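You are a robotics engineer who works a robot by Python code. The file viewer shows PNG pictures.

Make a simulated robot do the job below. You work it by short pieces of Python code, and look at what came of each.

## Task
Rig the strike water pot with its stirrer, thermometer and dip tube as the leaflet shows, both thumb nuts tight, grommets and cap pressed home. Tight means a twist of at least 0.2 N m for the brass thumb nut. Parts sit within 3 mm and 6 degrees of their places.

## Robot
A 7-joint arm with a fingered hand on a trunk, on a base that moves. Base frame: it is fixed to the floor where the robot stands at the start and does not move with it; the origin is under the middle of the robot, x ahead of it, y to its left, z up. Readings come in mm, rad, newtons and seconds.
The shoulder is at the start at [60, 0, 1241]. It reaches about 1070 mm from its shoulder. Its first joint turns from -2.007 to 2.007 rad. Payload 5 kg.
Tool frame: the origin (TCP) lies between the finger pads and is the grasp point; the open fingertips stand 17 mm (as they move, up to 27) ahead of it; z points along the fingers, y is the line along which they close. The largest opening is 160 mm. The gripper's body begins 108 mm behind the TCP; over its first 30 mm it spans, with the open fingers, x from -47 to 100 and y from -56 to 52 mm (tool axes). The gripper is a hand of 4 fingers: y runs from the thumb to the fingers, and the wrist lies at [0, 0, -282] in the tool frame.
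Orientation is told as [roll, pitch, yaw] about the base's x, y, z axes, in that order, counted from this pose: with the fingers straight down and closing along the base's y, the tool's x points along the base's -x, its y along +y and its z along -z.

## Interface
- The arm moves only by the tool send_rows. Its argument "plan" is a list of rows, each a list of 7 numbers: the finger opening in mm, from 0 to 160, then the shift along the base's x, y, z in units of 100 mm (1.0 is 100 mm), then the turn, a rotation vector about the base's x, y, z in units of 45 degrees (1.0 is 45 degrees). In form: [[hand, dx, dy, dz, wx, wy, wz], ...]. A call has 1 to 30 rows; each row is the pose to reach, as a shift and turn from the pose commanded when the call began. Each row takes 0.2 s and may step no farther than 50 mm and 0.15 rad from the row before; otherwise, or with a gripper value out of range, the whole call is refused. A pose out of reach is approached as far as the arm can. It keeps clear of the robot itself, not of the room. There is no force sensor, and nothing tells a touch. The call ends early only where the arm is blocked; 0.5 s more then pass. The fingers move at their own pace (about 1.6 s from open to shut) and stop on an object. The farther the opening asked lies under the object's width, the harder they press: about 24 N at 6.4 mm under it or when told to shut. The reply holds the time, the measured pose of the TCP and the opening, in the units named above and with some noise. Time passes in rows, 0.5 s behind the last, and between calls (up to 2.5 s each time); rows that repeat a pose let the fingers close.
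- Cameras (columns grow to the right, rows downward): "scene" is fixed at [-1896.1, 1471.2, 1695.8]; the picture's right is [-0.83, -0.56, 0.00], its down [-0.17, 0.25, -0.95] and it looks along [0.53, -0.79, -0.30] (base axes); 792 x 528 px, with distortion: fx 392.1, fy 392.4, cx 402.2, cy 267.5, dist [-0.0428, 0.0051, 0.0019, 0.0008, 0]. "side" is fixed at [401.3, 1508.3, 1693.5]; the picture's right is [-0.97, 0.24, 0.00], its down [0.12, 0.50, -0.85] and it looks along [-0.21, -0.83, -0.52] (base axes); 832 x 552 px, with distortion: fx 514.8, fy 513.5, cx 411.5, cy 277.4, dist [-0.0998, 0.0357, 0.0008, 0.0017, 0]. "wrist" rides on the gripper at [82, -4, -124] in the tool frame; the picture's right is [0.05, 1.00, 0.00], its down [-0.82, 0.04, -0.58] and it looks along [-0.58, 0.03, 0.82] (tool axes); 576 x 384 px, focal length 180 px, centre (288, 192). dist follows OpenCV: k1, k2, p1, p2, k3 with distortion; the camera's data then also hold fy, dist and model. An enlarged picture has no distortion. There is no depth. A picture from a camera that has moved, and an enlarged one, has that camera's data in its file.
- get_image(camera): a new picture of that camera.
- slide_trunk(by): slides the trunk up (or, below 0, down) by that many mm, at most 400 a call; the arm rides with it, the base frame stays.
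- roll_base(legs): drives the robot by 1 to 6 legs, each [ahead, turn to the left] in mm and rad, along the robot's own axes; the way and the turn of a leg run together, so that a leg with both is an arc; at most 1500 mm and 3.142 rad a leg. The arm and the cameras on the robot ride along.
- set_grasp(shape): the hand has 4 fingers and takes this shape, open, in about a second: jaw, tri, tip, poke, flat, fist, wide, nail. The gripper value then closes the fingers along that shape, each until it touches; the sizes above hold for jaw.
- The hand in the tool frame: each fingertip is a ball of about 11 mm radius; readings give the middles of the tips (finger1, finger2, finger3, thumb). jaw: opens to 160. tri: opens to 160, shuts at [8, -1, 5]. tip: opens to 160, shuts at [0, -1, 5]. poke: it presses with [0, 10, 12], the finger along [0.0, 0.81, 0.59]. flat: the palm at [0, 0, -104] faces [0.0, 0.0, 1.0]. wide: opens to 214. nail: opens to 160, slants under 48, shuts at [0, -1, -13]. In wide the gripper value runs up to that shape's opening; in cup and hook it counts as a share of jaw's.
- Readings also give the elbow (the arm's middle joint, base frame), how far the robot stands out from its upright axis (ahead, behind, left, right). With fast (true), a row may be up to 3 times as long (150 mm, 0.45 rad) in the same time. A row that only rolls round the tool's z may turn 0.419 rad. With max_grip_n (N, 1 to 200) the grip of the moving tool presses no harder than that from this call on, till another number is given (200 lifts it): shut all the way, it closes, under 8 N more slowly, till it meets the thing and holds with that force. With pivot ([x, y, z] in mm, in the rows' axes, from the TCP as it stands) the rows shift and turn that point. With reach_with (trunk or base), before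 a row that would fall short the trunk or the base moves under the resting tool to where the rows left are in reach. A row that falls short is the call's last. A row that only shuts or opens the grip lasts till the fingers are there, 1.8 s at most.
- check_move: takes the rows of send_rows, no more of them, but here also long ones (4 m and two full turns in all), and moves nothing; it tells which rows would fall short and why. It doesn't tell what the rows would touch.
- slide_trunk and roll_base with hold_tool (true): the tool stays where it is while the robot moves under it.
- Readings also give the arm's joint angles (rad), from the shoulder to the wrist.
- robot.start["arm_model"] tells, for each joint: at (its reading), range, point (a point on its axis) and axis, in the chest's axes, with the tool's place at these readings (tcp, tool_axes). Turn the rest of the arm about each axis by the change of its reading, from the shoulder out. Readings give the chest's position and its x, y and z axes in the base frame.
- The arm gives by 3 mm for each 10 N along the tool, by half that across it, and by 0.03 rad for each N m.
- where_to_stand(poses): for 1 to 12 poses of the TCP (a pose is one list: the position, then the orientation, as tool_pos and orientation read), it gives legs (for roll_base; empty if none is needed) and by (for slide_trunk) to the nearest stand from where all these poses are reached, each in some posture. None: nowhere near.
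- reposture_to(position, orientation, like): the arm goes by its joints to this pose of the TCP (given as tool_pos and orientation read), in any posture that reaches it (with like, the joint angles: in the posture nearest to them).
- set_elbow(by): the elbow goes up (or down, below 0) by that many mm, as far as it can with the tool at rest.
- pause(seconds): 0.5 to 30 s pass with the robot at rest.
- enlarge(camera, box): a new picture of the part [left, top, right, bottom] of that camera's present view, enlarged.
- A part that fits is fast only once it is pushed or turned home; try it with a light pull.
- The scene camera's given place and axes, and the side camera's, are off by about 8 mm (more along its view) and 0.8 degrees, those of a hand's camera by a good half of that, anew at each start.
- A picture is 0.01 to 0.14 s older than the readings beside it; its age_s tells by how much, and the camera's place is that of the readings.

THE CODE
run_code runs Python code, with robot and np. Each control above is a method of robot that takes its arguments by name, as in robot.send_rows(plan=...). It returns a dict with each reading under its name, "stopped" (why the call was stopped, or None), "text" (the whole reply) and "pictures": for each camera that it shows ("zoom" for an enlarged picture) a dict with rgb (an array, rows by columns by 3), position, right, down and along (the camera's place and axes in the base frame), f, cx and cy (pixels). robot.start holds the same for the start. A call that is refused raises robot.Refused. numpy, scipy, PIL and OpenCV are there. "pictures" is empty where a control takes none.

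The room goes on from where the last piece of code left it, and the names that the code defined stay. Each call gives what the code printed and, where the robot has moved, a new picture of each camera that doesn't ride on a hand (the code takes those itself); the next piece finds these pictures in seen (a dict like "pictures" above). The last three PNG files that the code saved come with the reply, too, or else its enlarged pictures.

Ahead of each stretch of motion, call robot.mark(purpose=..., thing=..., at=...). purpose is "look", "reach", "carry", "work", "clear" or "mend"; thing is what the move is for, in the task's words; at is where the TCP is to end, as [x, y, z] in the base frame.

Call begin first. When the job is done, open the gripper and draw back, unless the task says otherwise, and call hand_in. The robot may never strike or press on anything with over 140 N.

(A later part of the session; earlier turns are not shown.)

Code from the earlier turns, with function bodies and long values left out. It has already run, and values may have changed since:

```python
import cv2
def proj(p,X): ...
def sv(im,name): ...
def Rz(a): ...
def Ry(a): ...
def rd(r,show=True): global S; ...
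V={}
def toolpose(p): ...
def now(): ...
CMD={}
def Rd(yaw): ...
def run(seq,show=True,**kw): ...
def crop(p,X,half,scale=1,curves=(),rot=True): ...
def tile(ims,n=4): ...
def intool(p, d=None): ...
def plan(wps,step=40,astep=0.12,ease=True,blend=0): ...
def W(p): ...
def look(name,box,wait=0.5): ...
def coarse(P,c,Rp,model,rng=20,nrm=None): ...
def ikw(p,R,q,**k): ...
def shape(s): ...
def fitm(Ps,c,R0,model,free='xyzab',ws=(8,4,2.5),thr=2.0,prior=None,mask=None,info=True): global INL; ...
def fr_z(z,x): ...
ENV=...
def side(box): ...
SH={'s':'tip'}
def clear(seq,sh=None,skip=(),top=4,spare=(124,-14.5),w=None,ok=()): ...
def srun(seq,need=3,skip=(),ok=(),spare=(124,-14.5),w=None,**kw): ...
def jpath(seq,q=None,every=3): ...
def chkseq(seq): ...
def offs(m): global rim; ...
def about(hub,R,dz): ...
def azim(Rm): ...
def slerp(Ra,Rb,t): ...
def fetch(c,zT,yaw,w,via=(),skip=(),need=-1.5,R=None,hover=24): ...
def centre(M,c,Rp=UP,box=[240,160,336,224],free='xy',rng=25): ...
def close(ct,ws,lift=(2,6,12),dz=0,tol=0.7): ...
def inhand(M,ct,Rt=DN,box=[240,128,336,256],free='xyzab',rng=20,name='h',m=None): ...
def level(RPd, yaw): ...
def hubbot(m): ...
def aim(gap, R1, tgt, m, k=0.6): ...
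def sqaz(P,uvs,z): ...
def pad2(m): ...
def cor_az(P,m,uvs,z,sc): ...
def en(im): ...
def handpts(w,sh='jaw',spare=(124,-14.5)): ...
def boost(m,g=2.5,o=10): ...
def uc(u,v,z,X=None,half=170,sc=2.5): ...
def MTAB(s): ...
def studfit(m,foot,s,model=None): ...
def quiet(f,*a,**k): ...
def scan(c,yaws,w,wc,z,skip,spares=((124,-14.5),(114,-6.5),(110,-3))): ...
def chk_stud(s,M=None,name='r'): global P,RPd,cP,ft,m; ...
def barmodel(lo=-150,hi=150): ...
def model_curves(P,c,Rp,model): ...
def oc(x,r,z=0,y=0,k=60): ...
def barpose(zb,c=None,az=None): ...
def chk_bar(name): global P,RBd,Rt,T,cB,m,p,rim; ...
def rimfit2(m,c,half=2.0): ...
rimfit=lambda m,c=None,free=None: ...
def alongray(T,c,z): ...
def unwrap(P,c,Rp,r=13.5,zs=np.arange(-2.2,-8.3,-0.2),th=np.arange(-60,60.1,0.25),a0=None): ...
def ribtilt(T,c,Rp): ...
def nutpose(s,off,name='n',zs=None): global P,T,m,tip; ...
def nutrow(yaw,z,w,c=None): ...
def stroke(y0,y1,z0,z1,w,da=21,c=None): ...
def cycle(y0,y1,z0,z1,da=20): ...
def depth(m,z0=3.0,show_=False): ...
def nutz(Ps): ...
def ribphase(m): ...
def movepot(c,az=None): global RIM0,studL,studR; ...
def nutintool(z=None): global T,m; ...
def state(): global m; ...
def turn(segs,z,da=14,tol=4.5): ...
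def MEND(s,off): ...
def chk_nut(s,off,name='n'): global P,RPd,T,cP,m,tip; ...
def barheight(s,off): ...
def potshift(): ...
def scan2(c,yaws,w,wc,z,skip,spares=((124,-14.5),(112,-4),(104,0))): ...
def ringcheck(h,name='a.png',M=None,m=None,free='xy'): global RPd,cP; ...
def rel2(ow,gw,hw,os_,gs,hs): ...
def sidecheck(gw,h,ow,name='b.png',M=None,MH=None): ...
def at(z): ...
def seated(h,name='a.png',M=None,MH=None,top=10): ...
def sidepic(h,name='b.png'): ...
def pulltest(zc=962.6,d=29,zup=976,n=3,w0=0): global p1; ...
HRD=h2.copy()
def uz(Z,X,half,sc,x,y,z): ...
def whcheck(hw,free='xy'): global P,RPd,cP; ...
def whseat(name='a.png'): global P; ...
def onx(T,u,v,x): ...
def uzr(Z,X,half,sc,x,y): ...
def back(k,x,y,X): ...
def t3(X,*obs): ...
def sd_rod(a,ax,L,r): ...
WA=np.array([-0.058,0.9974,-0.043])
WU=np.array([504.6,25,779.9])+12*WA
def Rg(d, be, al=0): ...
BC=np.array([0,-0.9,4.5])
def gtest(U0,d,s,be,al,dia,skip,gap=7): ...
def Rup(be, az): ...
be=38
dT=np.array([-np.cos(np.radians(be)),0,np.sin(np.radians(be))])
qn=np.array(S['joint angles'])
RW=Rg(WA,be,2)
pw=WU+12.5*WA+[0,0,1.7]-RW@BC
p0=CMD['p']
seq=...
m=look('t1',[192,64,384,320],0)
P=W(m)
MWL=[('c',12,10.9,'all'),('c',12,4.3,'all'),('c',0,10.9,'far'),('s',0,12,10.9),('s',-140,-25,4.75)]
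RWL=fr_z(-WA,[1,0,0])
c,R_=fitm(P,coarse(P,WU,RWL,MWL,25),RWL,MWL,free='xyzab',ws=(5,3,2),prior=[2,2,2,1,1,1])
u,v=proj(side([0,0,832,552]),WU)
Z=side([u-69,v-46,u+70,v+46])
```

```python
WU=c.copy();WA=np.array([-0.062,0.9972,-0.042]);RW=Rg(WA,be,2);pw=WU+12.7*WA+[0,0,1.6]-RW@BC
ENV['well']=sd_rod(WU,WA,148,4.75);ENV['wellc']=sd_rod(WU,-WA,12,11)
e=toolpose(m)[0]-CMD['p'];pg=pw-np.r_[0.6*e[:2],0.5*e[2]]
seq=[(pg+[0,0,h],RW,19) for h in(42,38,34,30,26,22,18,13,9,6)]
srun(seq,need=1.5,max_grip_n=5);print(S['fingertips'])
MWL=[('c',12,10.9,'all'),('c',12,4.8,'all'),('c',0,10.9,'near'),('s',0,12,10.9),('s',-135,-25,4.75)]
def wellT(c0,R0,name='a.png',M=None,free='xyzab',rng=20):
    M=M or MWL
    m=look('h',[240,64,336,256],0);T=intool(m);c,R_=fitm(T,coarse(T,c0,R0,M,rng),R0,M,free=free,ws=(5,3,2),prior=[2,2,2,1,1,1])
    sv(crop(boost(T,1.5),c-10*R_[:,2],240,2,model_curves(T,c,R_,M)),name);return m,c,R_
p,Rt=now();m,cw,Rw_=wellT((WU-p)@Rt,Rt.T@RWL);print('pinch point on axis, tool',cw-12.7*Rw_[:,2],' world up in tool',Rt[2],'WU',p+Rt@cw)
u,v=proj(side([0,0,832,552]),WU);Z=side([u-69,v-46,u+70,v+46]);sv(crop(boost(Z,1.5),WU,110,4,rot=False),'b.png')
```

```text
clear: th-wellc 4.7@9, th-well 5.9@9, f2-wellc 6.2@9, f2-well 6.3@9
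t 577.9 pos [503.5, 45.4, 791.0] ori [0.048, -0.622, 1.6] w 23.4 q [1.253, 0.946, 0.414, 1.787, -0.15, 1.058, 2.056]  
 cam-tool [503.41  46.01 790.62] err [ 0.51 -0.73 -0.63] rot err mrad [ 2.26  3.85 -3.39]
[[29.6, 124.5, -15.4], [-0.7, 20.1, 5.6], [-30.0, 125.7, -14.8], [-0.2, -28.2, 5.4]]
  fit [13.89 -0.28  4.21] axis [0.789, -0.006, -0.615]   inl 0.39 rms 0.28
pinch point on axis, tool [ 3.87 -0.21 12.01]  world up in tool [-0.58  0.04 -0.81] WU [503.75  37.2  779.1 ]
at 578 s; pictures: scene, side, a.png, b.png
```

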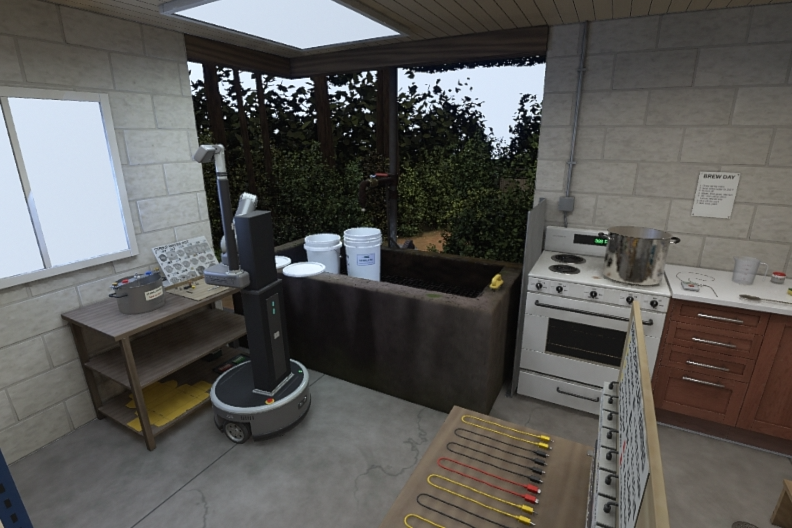

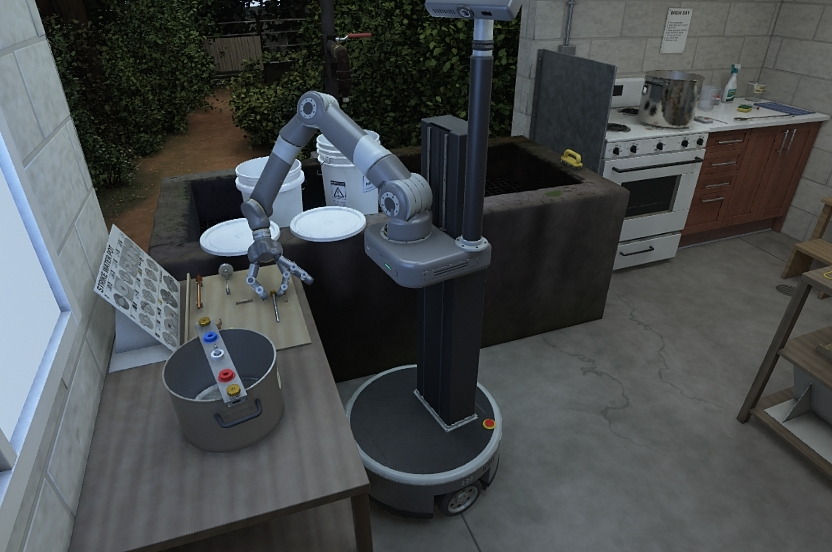

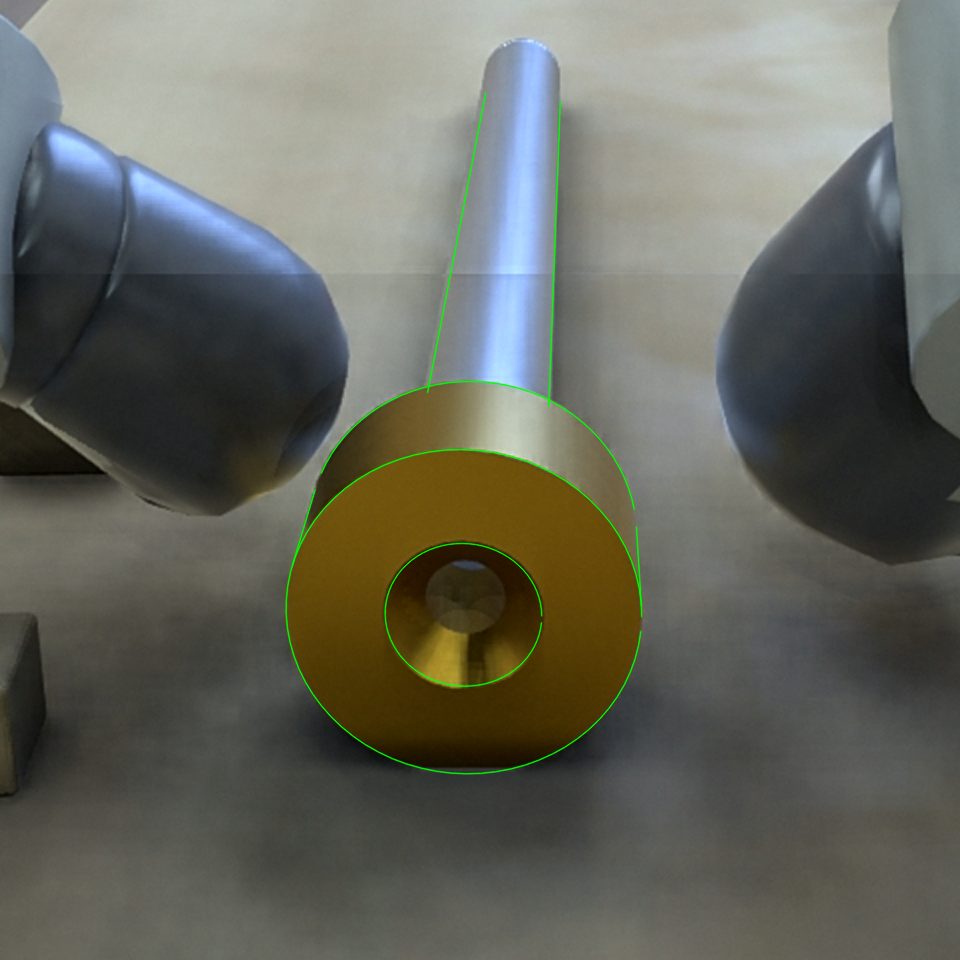

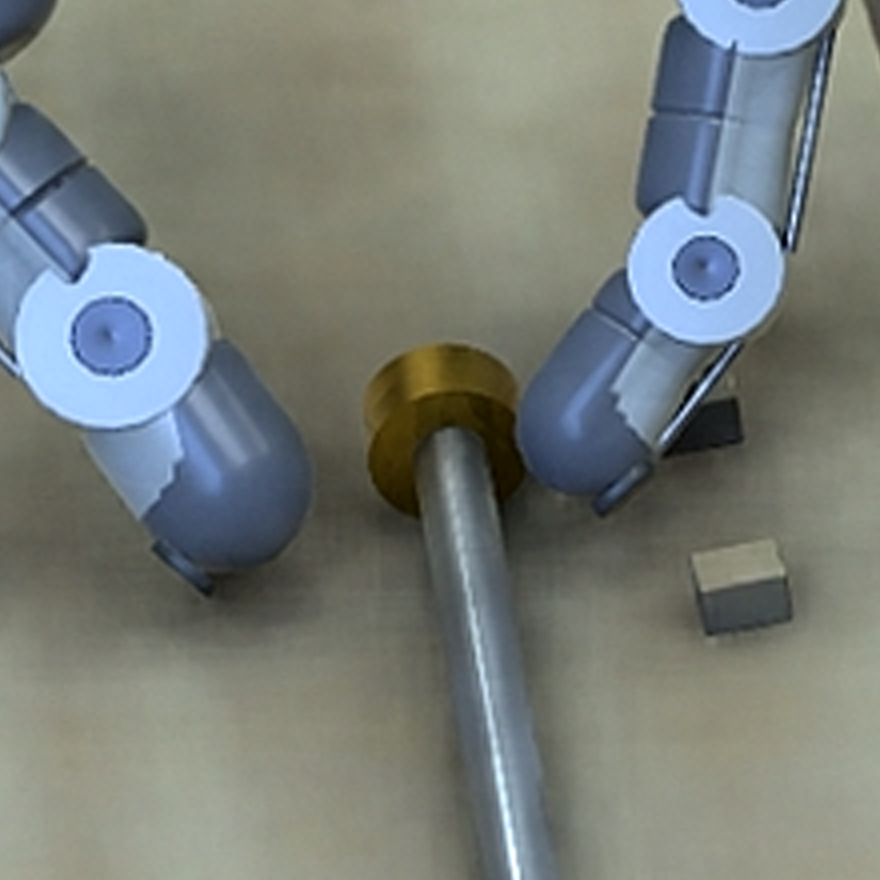

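```python
pg=CMD['p']+1.3*WA+[0,0,-6.7]+RW@np.array([0,0.6,0])
run([(pg+[0,0,3],RW,17),(pg,RW,15),(pg,RW,0)],max_grip_n=5);print(S['fingertips'])
m,cw,Rw_=wellT(cw-np.array([0.58,0,0.81])*6.7-1.3*RW.T@WA,Rw_);p,Rt=toolpose(m);print('pinch rel',(Rw_.T@(BC-cw)).round(1))
u,v=proj(side([0,0,832,552]),WU);Z=side([u-69,v-46,u+70,v+46]);sv(crop(boost(Z,1.5),WU,110,4,rot=False),'b.png')
```

```text
t 579.5 pos [504.9, 46.3, 786.8] ori [0.039, -0.624, 1.604] w 15.4 q [1.255, 0.953, 0.414, 1.789, -0.141, 1.045, 2.053]  
 cam-tool [505.37  48.31 785.95] err [3.14 0.31 1.43] rot err mrad [ 3.93 -3.83 -4.46]
[[30.1, 105.7, 0.7], [-0.6, 9.7, 4.0], [-30.4, 111.1, -4.2], [-0.2, -19.5, 3.4]]
  fit [10.26 -0.4  -2.54] axis [0.786, -0.009, -0.618]   inl 0.10 rms 0.29
pinch rel [  0.6   0.8 -12.4]
at 580 s; pictures: scene, side, a.png, b.png
```

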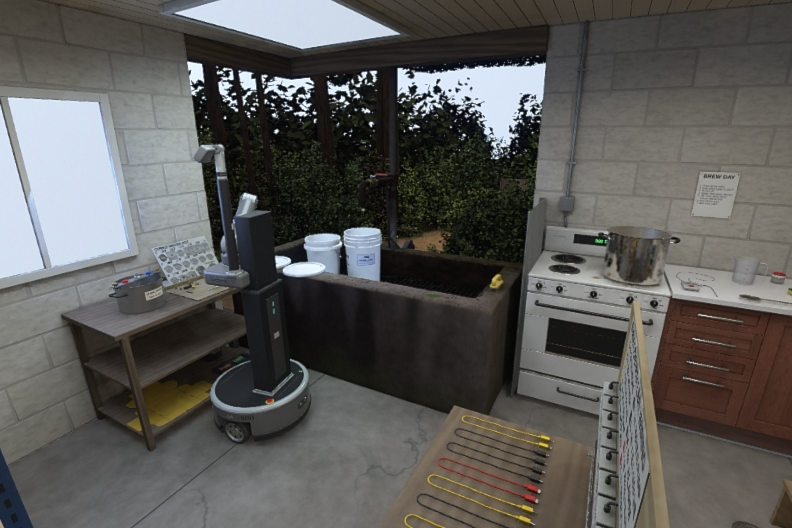

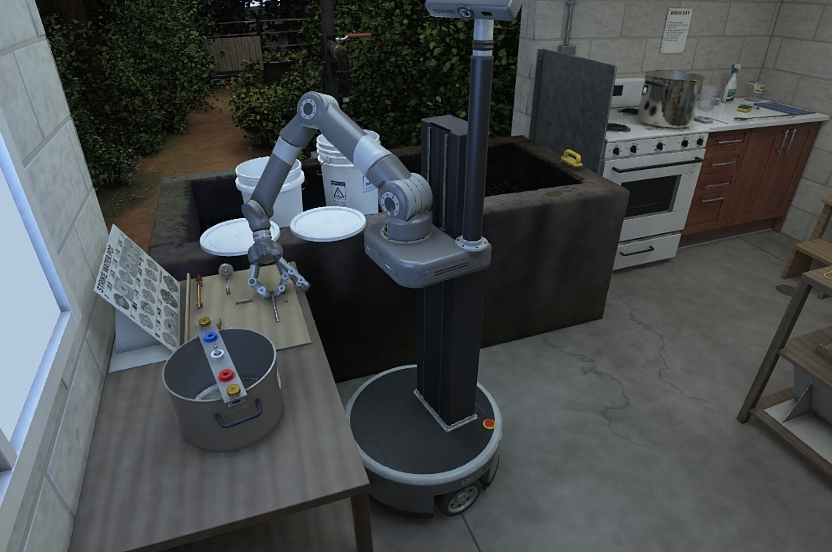

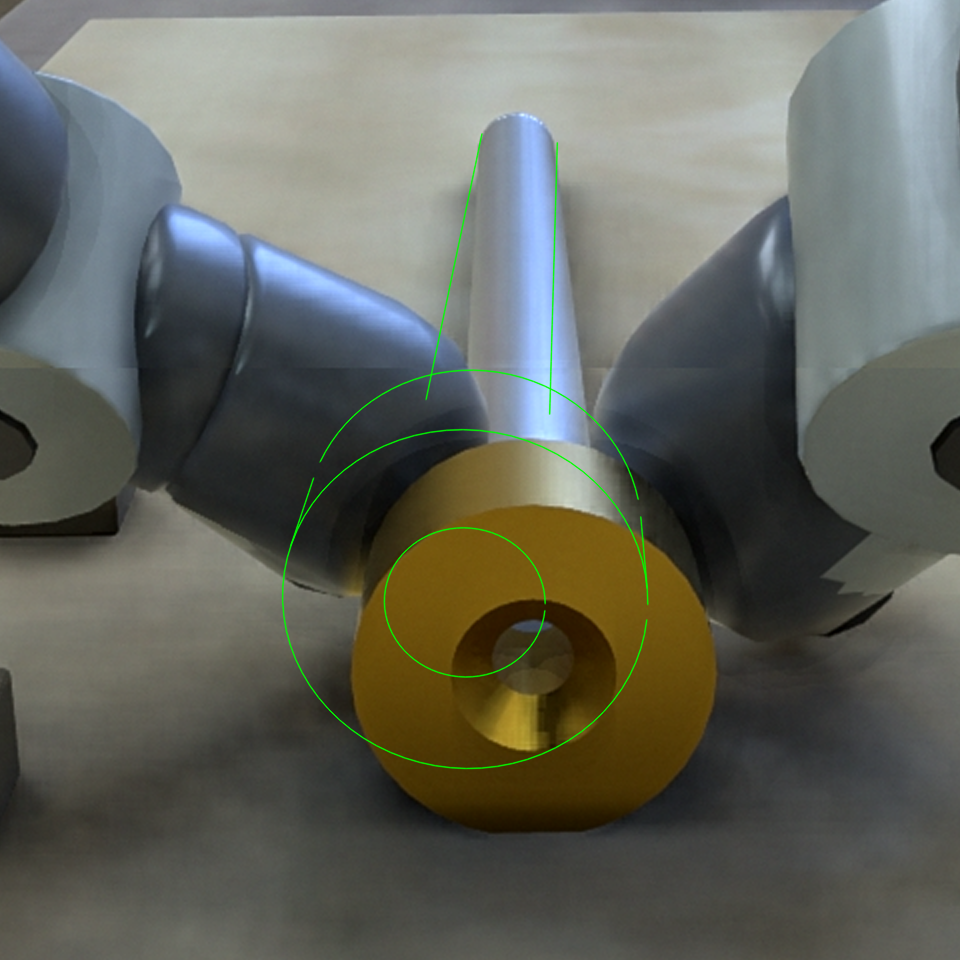

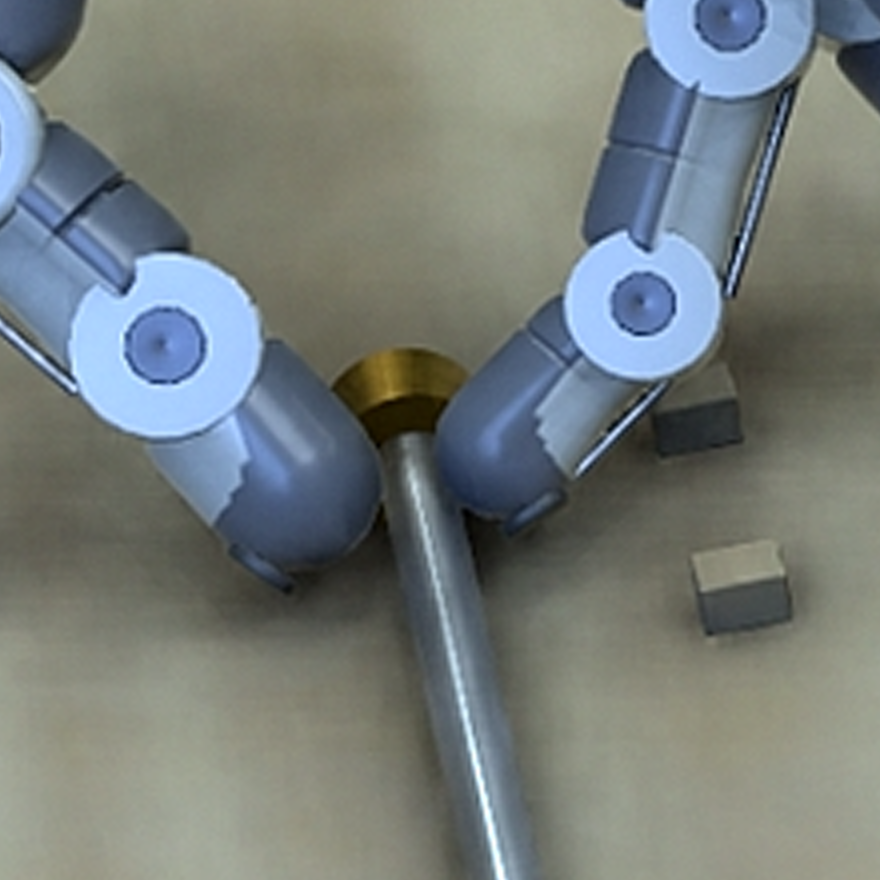

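```python
m,cw,Rw_=wellT(cw+[2.5,-4.5,3.3],Rw_,rng=30);p,Rt=toolpose(m)
for nm,i in(('finger',1),('thumb',3)):
    b=np.array(S['fingertips'][i]);v=b-cw;s_=-v@Rw_[:,2];r_=v+s_*Rw_[:,2];print(nm,'along',s_.round(1),'radial',np.linalg.norm(r_).round(1),'above axis',(Rt@r_)[2].round(1),'above board',(p+Rt@b)[2]-768.6)
print('axis height',(p+Rt@cw)[2]-768.6)
```

```text
fit [13.48 -4.56  0.23] axis [0.784, -0.01, -0.62]   inl 0.27 rms 0.36
finger along 13.5 radial 15.3 above axis 6.2 above board 14.757165386168026
thumb along 12.5 radial 16.2 above axis 5.5 above board 14.109668292446145
axis height 9.142156542510634
at 580 s; pictures: a.png
```

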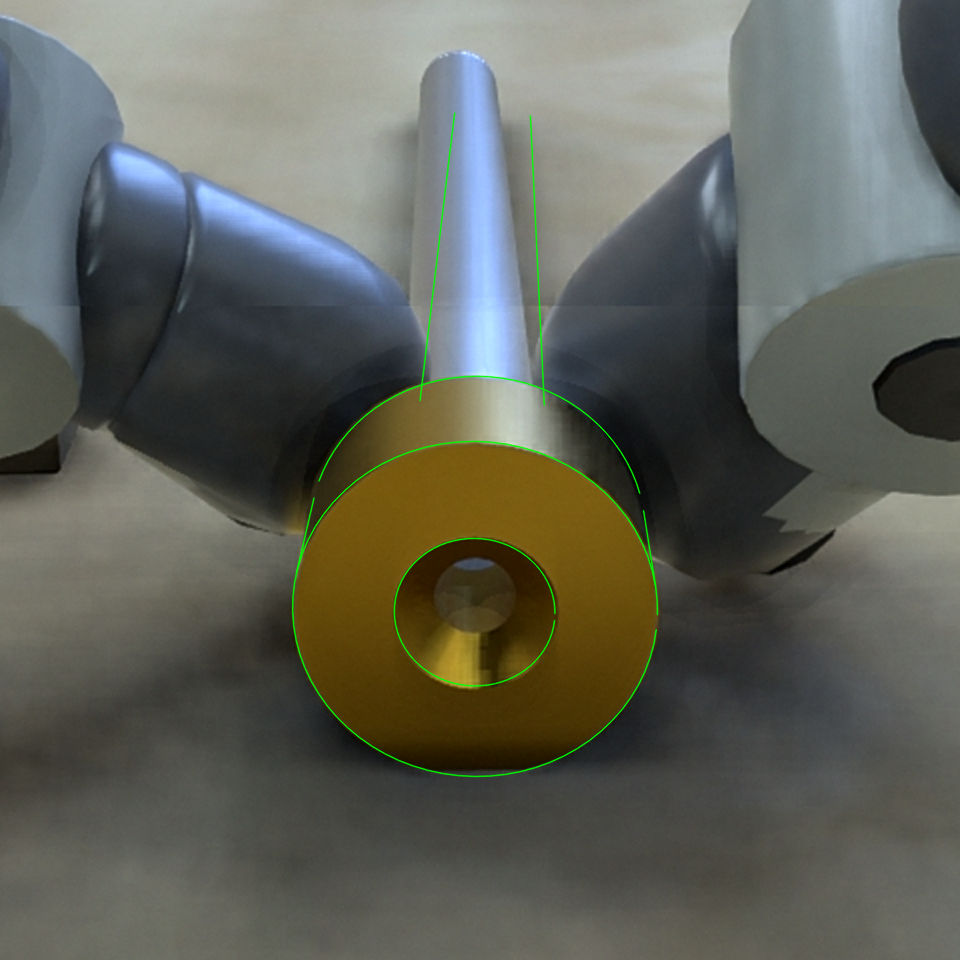

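```python
WU=p+Rt@cw+[0,0,1.2];tipw=np.array([504.07,36.8,780])+148*np.array([-0.062,0.9972,-0.042]);WA=(tipw-WU)/np.linalg.norm(tipw-WU);print(WU,WA)
ENV['well']=sd_rod(WU,WA,148,4.75);ENV['wellc']=sd_rod(WU,-WA,12,11)
robot.mark(purpose='mend',thing='thermowell',at=[508,50,785])
yawW=np.degrees(np.arctan2(WA[1],WA[0]));R1=Rd(yawW);print(yawW)
pb=WU+12.7*WA;pb[2]=0;p1=pb-R1@np.array([0,-1.2,0])
b0=CMD['p']+RW@BC
seq=[(CMD['p']+[0,0,1],RW,20)]
for t in(0.12,0.3,0.5,0.7,0.88,1.0):
    R=slerp(RW,R1,t);seq.append((b0*(1-t)+t*(at(790)+R1@BC)+[0,0,5*np.sin(np.pi*min(1,t+0.2))]-R@BC,R,20))
seq.append((at(788),R1,18))
chkseq(seq);srun(seq,need=-1,skip=('well',),max_grip_n=8);print(S['fingertips'])
RWL=fr_z(-WA,[1,0,0]);MWV=[('c',12,10.9,'all'),('c',12,4.8,'all'),('c',0,10.9,'near'),('s',0,12,10.9),('s',-100,-25,4.75)]
p,Rt=now();m,cw,Rw_=wellT((WU-p)@Rt,Rt.T@RWL,M=MWV,rng=30);print('pinch point on axis, tool',cw-12.7*Rw_[:,2])
```

```text
[510.28  37.78 778.94] [-0.1   0.99 -0.03]
95.98914464426568
every row is in reach
fingertips at the last pose, as now bent (base frame): [[405.0, 9.0, 788.0], [497.0, 49.0, 784.0], [394.0, 68.0, 792.0], [527.0, 52.0, 785.0]]
  clear: th-wellc 0.3@0, th-board 0.9@0, f2-board 1.8@0, f2-wellc 5.1@7
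t 581.6 pos [507.7, 49.8, 787.6] ori [-0.002, -0.004, 1.674] w 18.9 q [0.709, 0.656, 0.079, 2.128, -0.229, 0.417, 2.677]  
 cam-tool [506.87  51.1  786.39] err [-0.89  0.82 -1.61] rot err mrad [ 5.07 -1.42 -1.08]
[[29.4, 123.9, -13.9], [0.3, 18.2, 5.7], [-30.5, 120.5, -10.9], [0.3, -21.8, 3.8]]
  fit [13.36  0.86  7.59] axis [0.999, -0.001, -0.041]   inl 0.37 rms 0.39
pinch point on axis, tool [0.67 0.87 8.11]
at 582 s; pictures: scene, side, a.png
```

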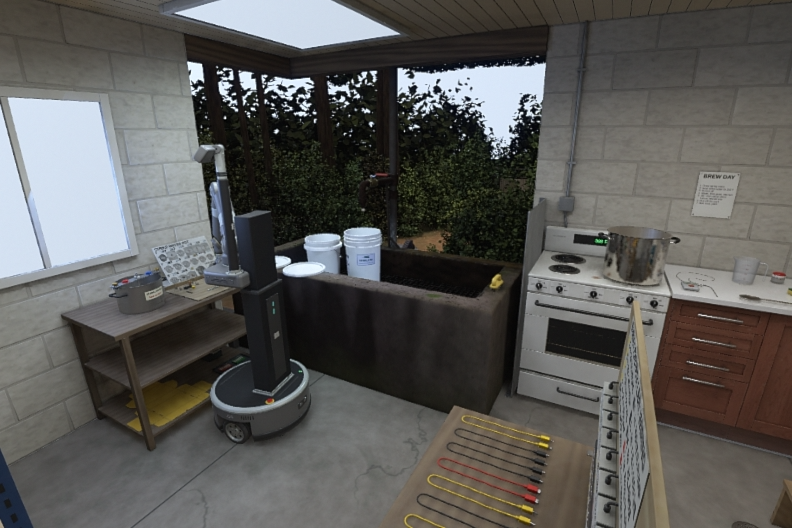

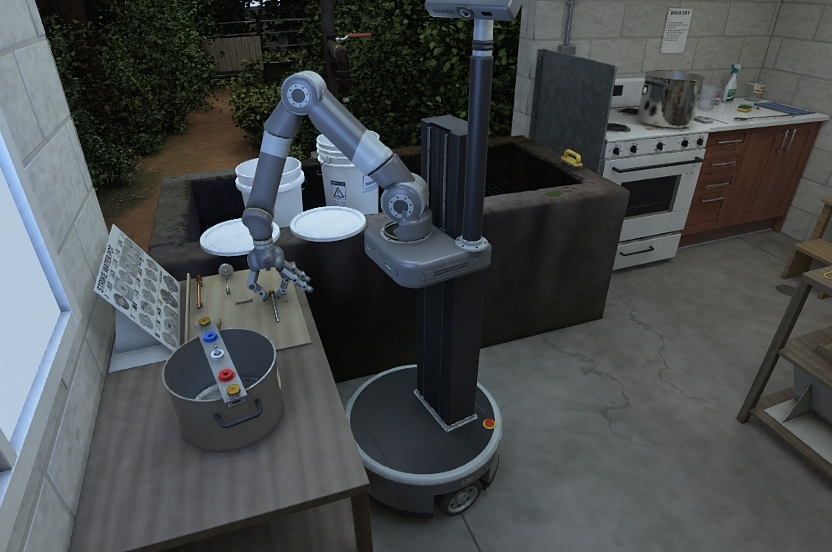

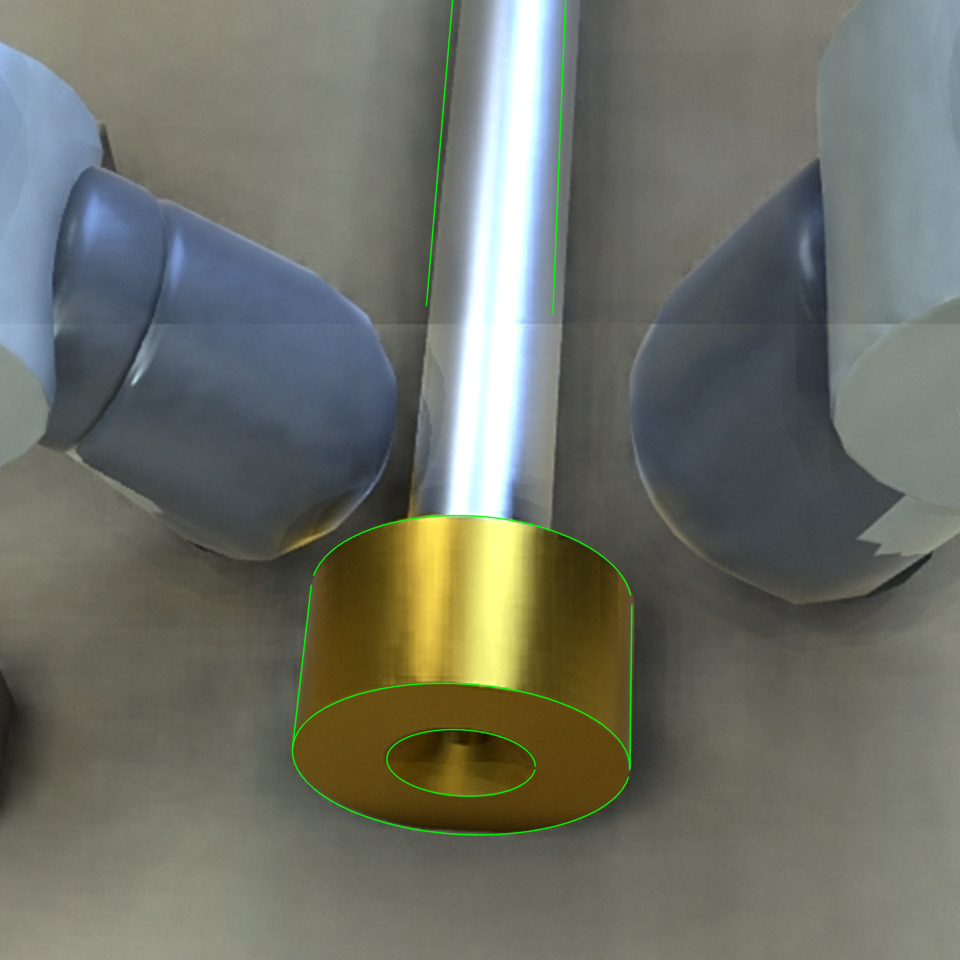

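```python
p1=CMD['p']+R1@np.array([0.3,1.5,0]);z=CMD['p'][2]
run([(at(z-0.6),R1,12.5),(at(z-1.5),R1,12),(at(z-1.5),R1,0)],max_grip_n=5);print(S['width'],S['fingertips'])
m,cw,Rw_=wellT(cw+[0,-1.5,-1.3],Rw_,M=MWV,rng=20)
def pads(cw,Rw_,Rt):
    for nm,i in(('finger',1),('thumb',3)):
        b=np.array(S['fingertips'][i]);v=b-cw;s_=-v@Rw_[:,2];r_=v+s_*Rw_[:,2];n=np.cross(Rw_[:,2],[0,1,0]);print(nm,'along',s_.round(1),'radial',np.linalg.norm(r_).round(1),'off axis',(-r_@n).round(1))
    print('beta',np.degrees(np.arctan2(-Rw_[2,2],Rw_[0,2])).round(1),'elev',np.degrees(np.arcsin((Rt@Rw_)[2,2])).round(1))
pads(cw,Rw_,toolpose(m)[1])
```

```text
t 583.3 pos [506.1, 49.4, 787.6] ori [-0.004, -0.004, 1.674] w 3.8 q [0.712, 0.656, 0.077, 2.133, -0.227, 0.41, 2.676]  
 cam-tool [505.66  50.71 785.3 ] err [-0.64  0.89 -1.2 ] rot err mrad [ 4.27 -3.96 -1.96]
3.8 [[30.6, 113.1, -4.5], [-0.3, 12.6, 5.4], [-30.0, 112.7, -4.7], [-0.3, -14.7, 3.8]]
  fit [12.96 -0.44  7.1 ] axis [0.999, -0.001, -0.042]   inl 0.34 rms 0.38
finger along 13.2 radial 13.2 off axis 2.2
thumb along 13.1 radial 14.8 off axis 3.8
beta 2.4 elev 2.2
at 583 s; pictures: scene, side, a.png
```

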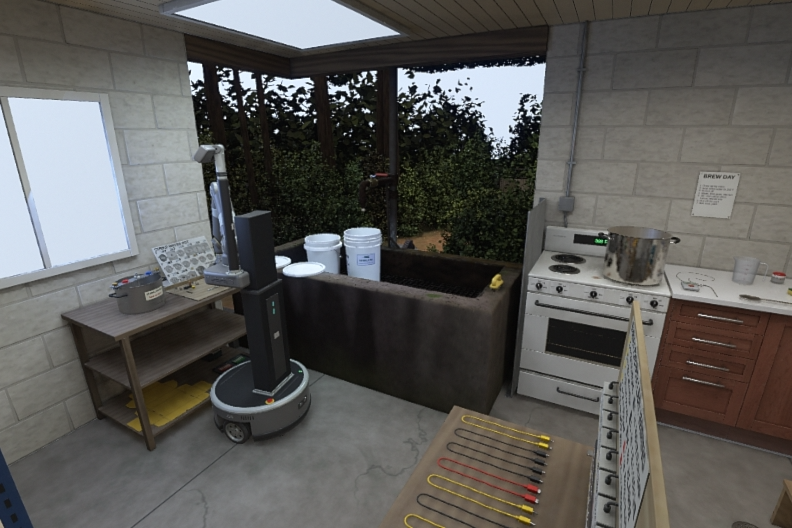

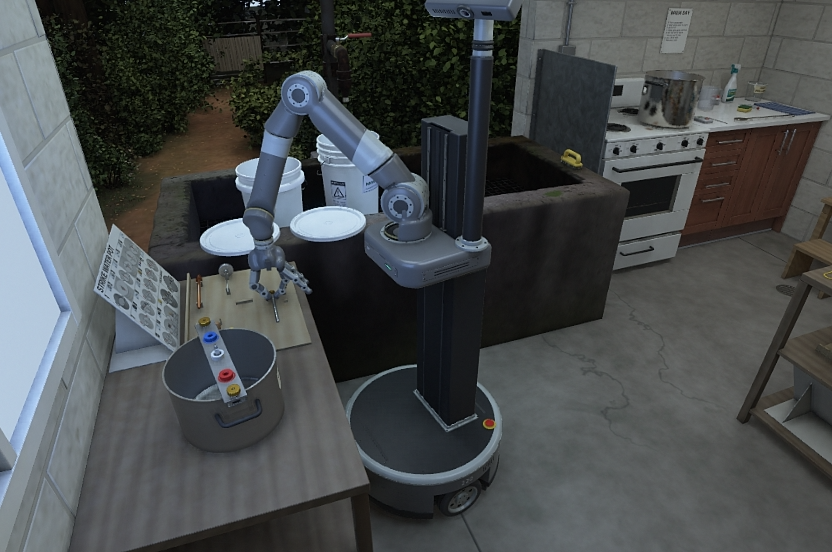

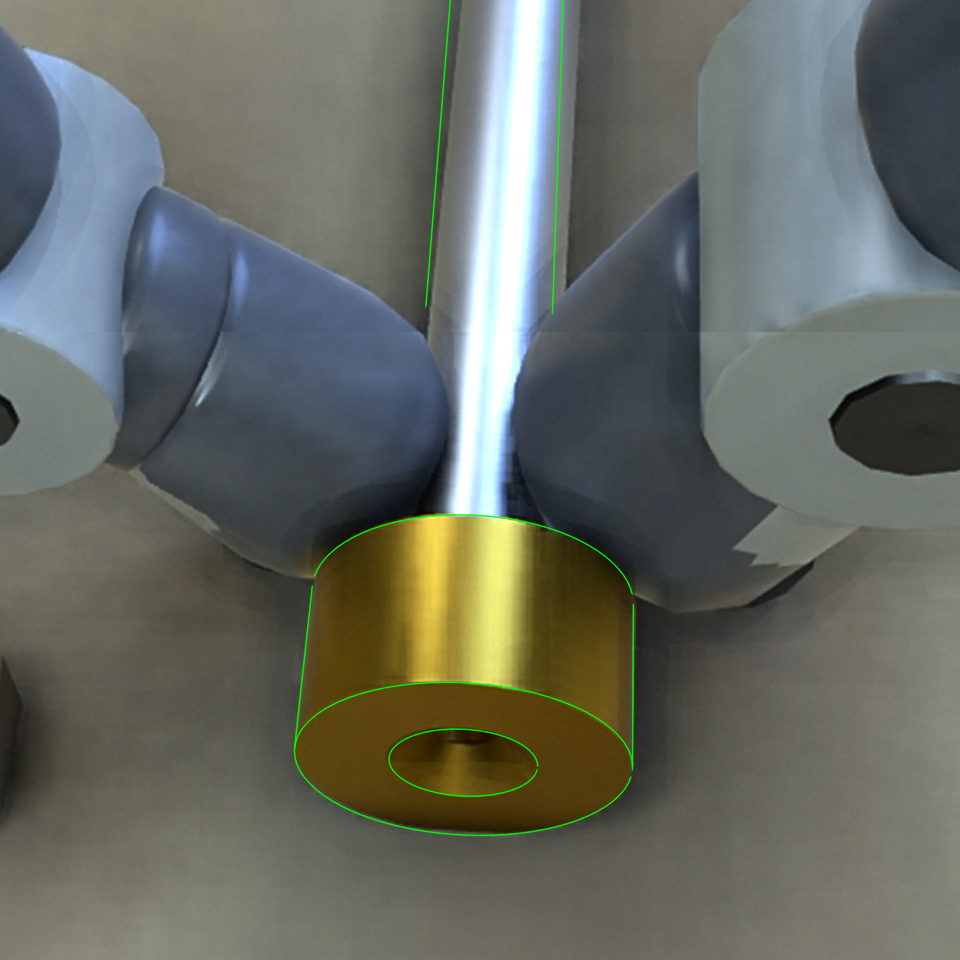

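```python
robot.mark(purpose='carry',thing='thermowell',at=[591,615,972])
LP=133.0;pA=CMD['p'].copy();uW=np.r_[WA[:2],0]/np.linalg.norm(WA[:2]);e0=np.radians(2.3)
def arc(el): e_=np.radians(el);return pA+uW*LP*(np.cos(e0)-np.cos(e_))+[0,0,LP*(np.sin(e_)-np.sin(e0))]
run([(arc(e_),R1,0) for e_ in(4,6.5,9.5,12)]);print(S['width'],S['fingertips'])
def swv(cw,Rw_,deg):
    Q=Ry(deg);Q=Q if (Q@Rw_)[2,2]<Rw_[2,2] else Ry(-deg);return BC+Q@(cw-BC),Q@Rw_
MWV=[('c',12,10.9,'all'),('c',12,4.8,'all'),('c',0,10.9,'near'),('s',0,12,10.9),('s',-100,-25,5.0)]
m,cw,Rw_=wellT(*swv(cw,Rw_,9),M=MWV,rng=25);pads(cw,Rw_,toolpose(m)[1])
u,v=proj(side([0,0,832,552]),WU);Z=side([u-69,v-36,u+70,v+56]);sv(np.asarray(boost(Z,1.4)['rgb']),'b.png')
```

```text
t 584.6 pos [505.3, 52.0, 809.4] ori [-0.002, -0.004, 1.675] w 2.1 q [0.709, 0.602, 0.08, 2.145, -0.223, 0.459, 2.655]  
 cam-tool [505.32  52.98 807.23] err [-0.68  0.37 -1.58] rot err mrad [ 3.31 -3.   -0.54]
2.1 [[30.2, 99.8, 2.5], [0.1, 8.1, 4.6], [-30.0, 100.8, 2.0], [0.1, -11.5, 3.1]]
  fit [14.54 -2.35  5.73] axis [0.972, 0.003, -0.237]   inl 0.10 rms 0.31
finger along 13.7 radial 11.4 off axis 4.5
thumb along 13.4 radial 10.9 off axis 6.0
beta 13.7 elev 13.5
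at 585 s; pictures: scene, side, a.png, b.png
```

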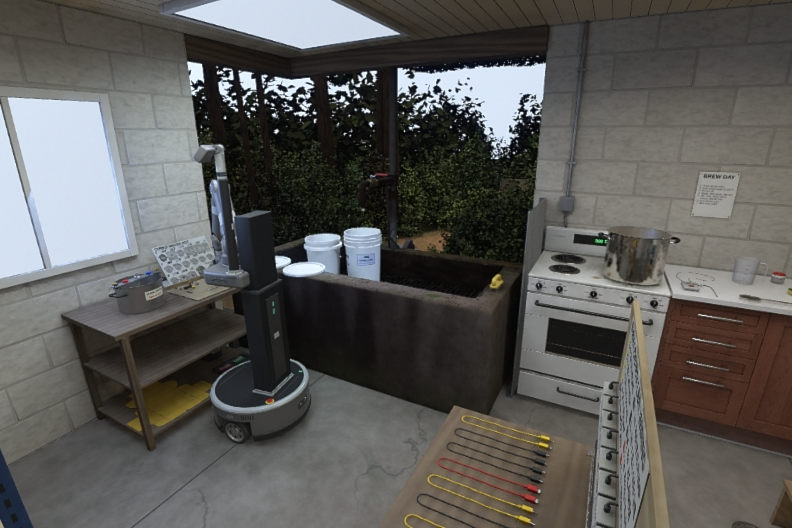

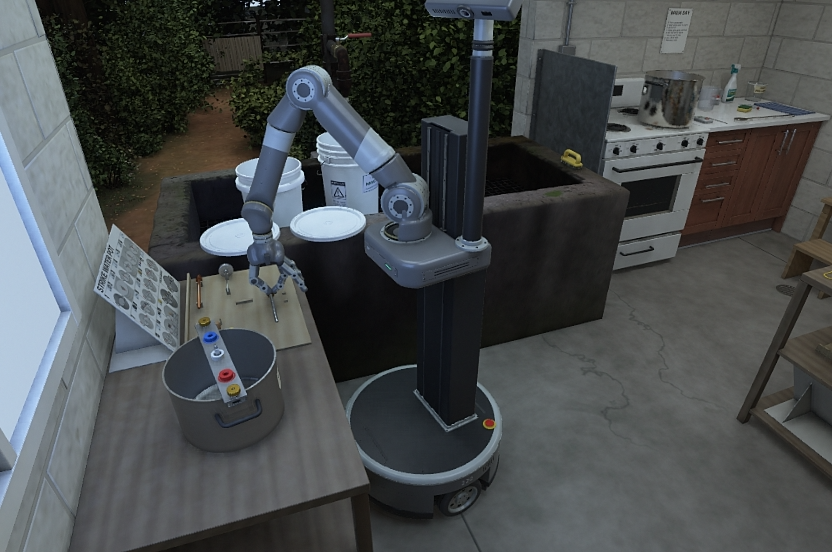

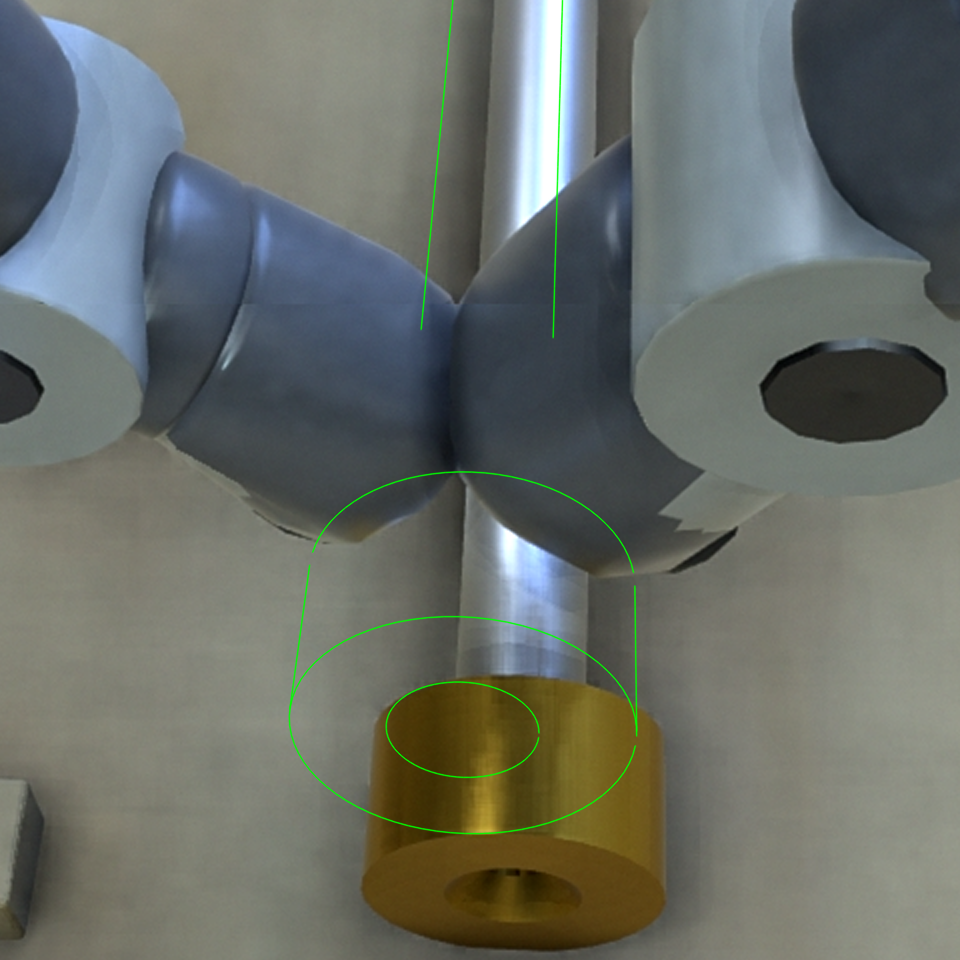

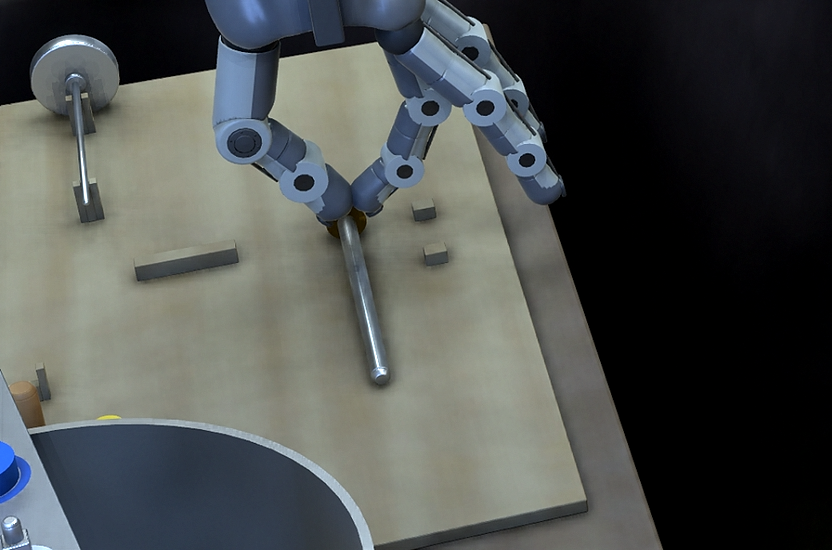

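```python
ims=[]
for k in ['m%d'%i for i in range(14,38)]:
    m_=V[k];im=np.ascontiguousarray(np.rot90(np.asarray(m_['rgb']),2));s=300/max(im.shape[:2]);t=cv2.resize(im,None,fx=s,fy=s,interpolation=cv2.INTER_AREA);o=np.zeros((300,300,3),np.uint8);o[:t.shape[0],:t.shape[1]]=t
    S_=m_.get('S',{});cv2.putText(o,'%s t%s w%s'%(k,S_.get('clock'),S_.get('width')),(4,292),0,0.5,(255,255,0),1);ims.append(o)
sv(tile(ims,6),'a.png')
```

```text
at 585 s; pictures: a.png
```

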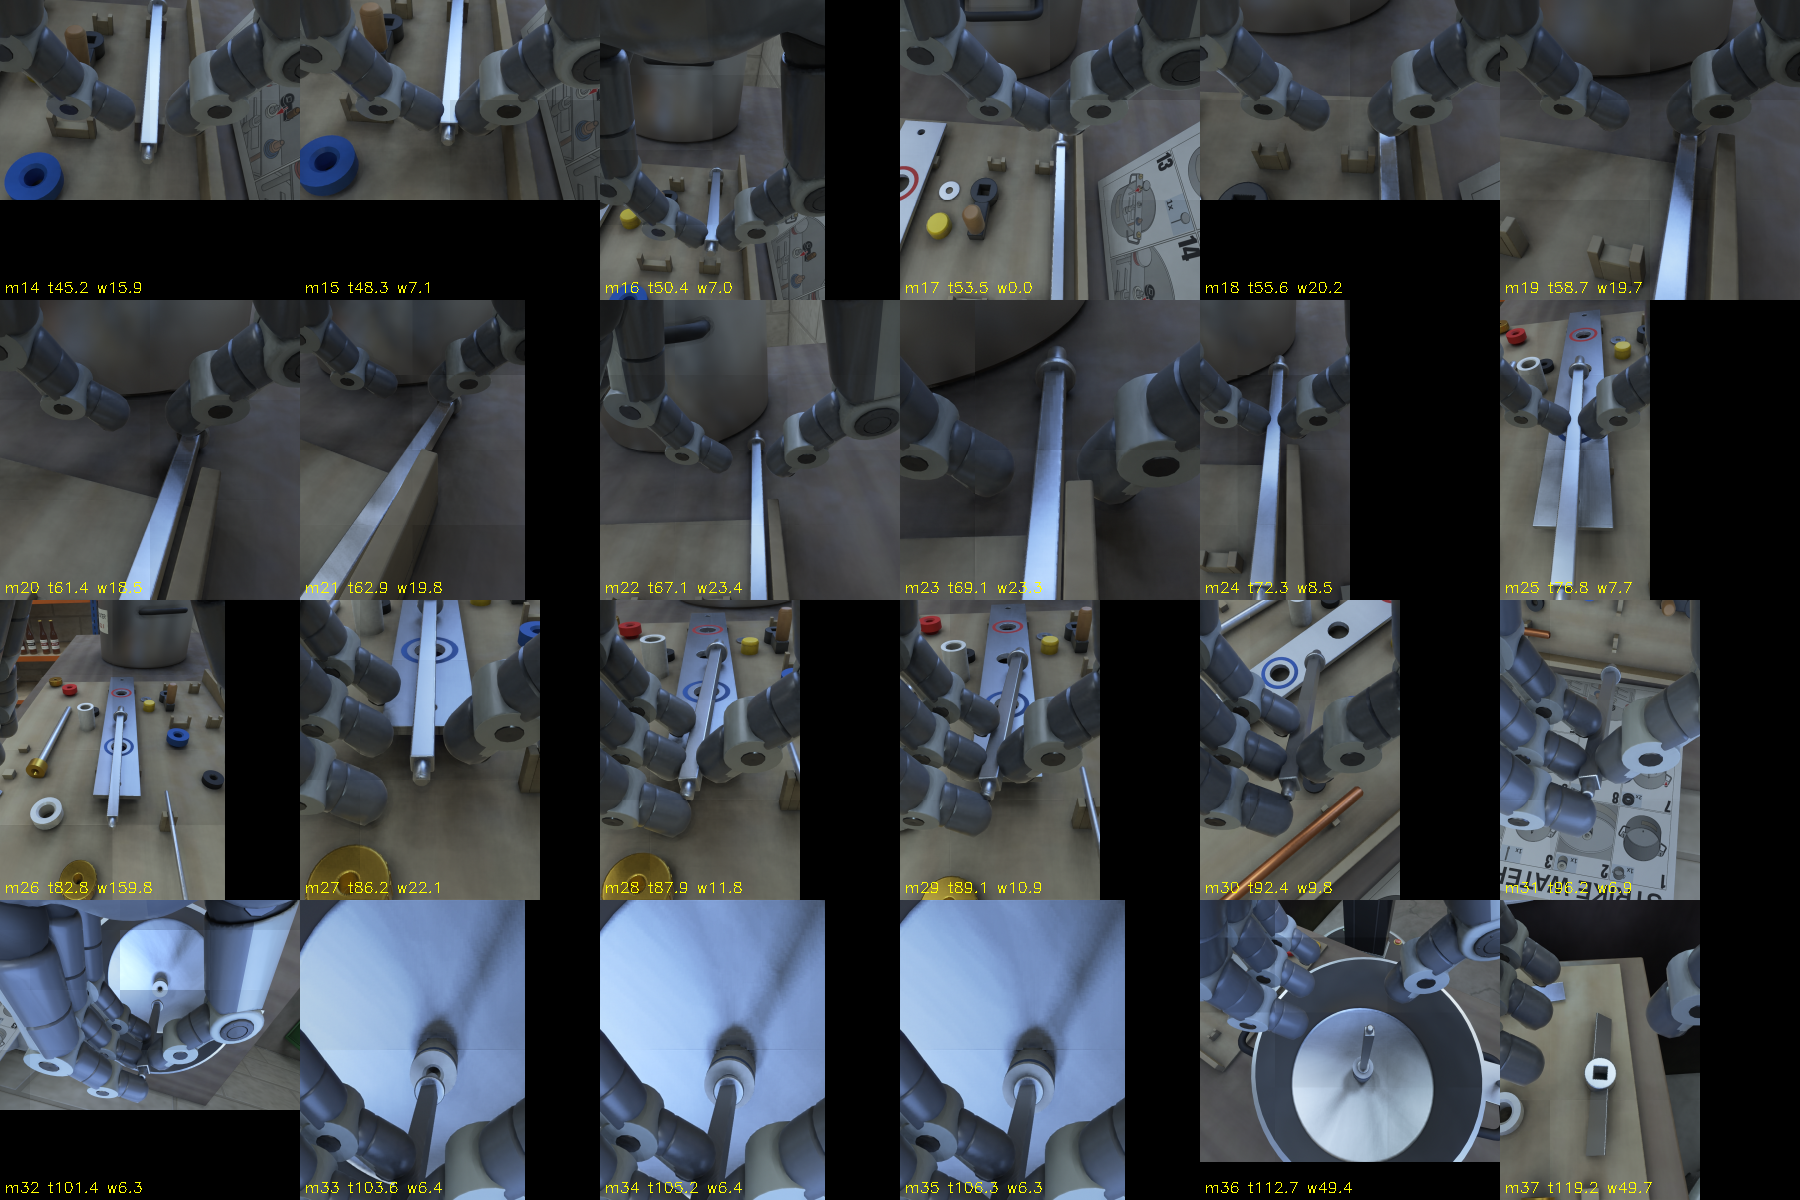

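```python
ims=[]
for k in ['b1','b2','b3','b4','b5','b6','b7','m24','m25','m32','m33','m35']:
    m_=V[k];T=intool(m_);o=cv2.resize(crop(T,np.array([0,0,4.]),300,1),(450,450),interpolation=cv2.INTER_AREA)
    S_=m_.get('S',{});cv2.putText(o,'%s t%s w%s'%(k,S_.get('clock'),S_.get('width')),(4,440),0,0.6,(255,255,0),1);ims.append(o)
sv(tile(ims,4),'a.png')
```

```text
at 585 s; pictures: a.png
```

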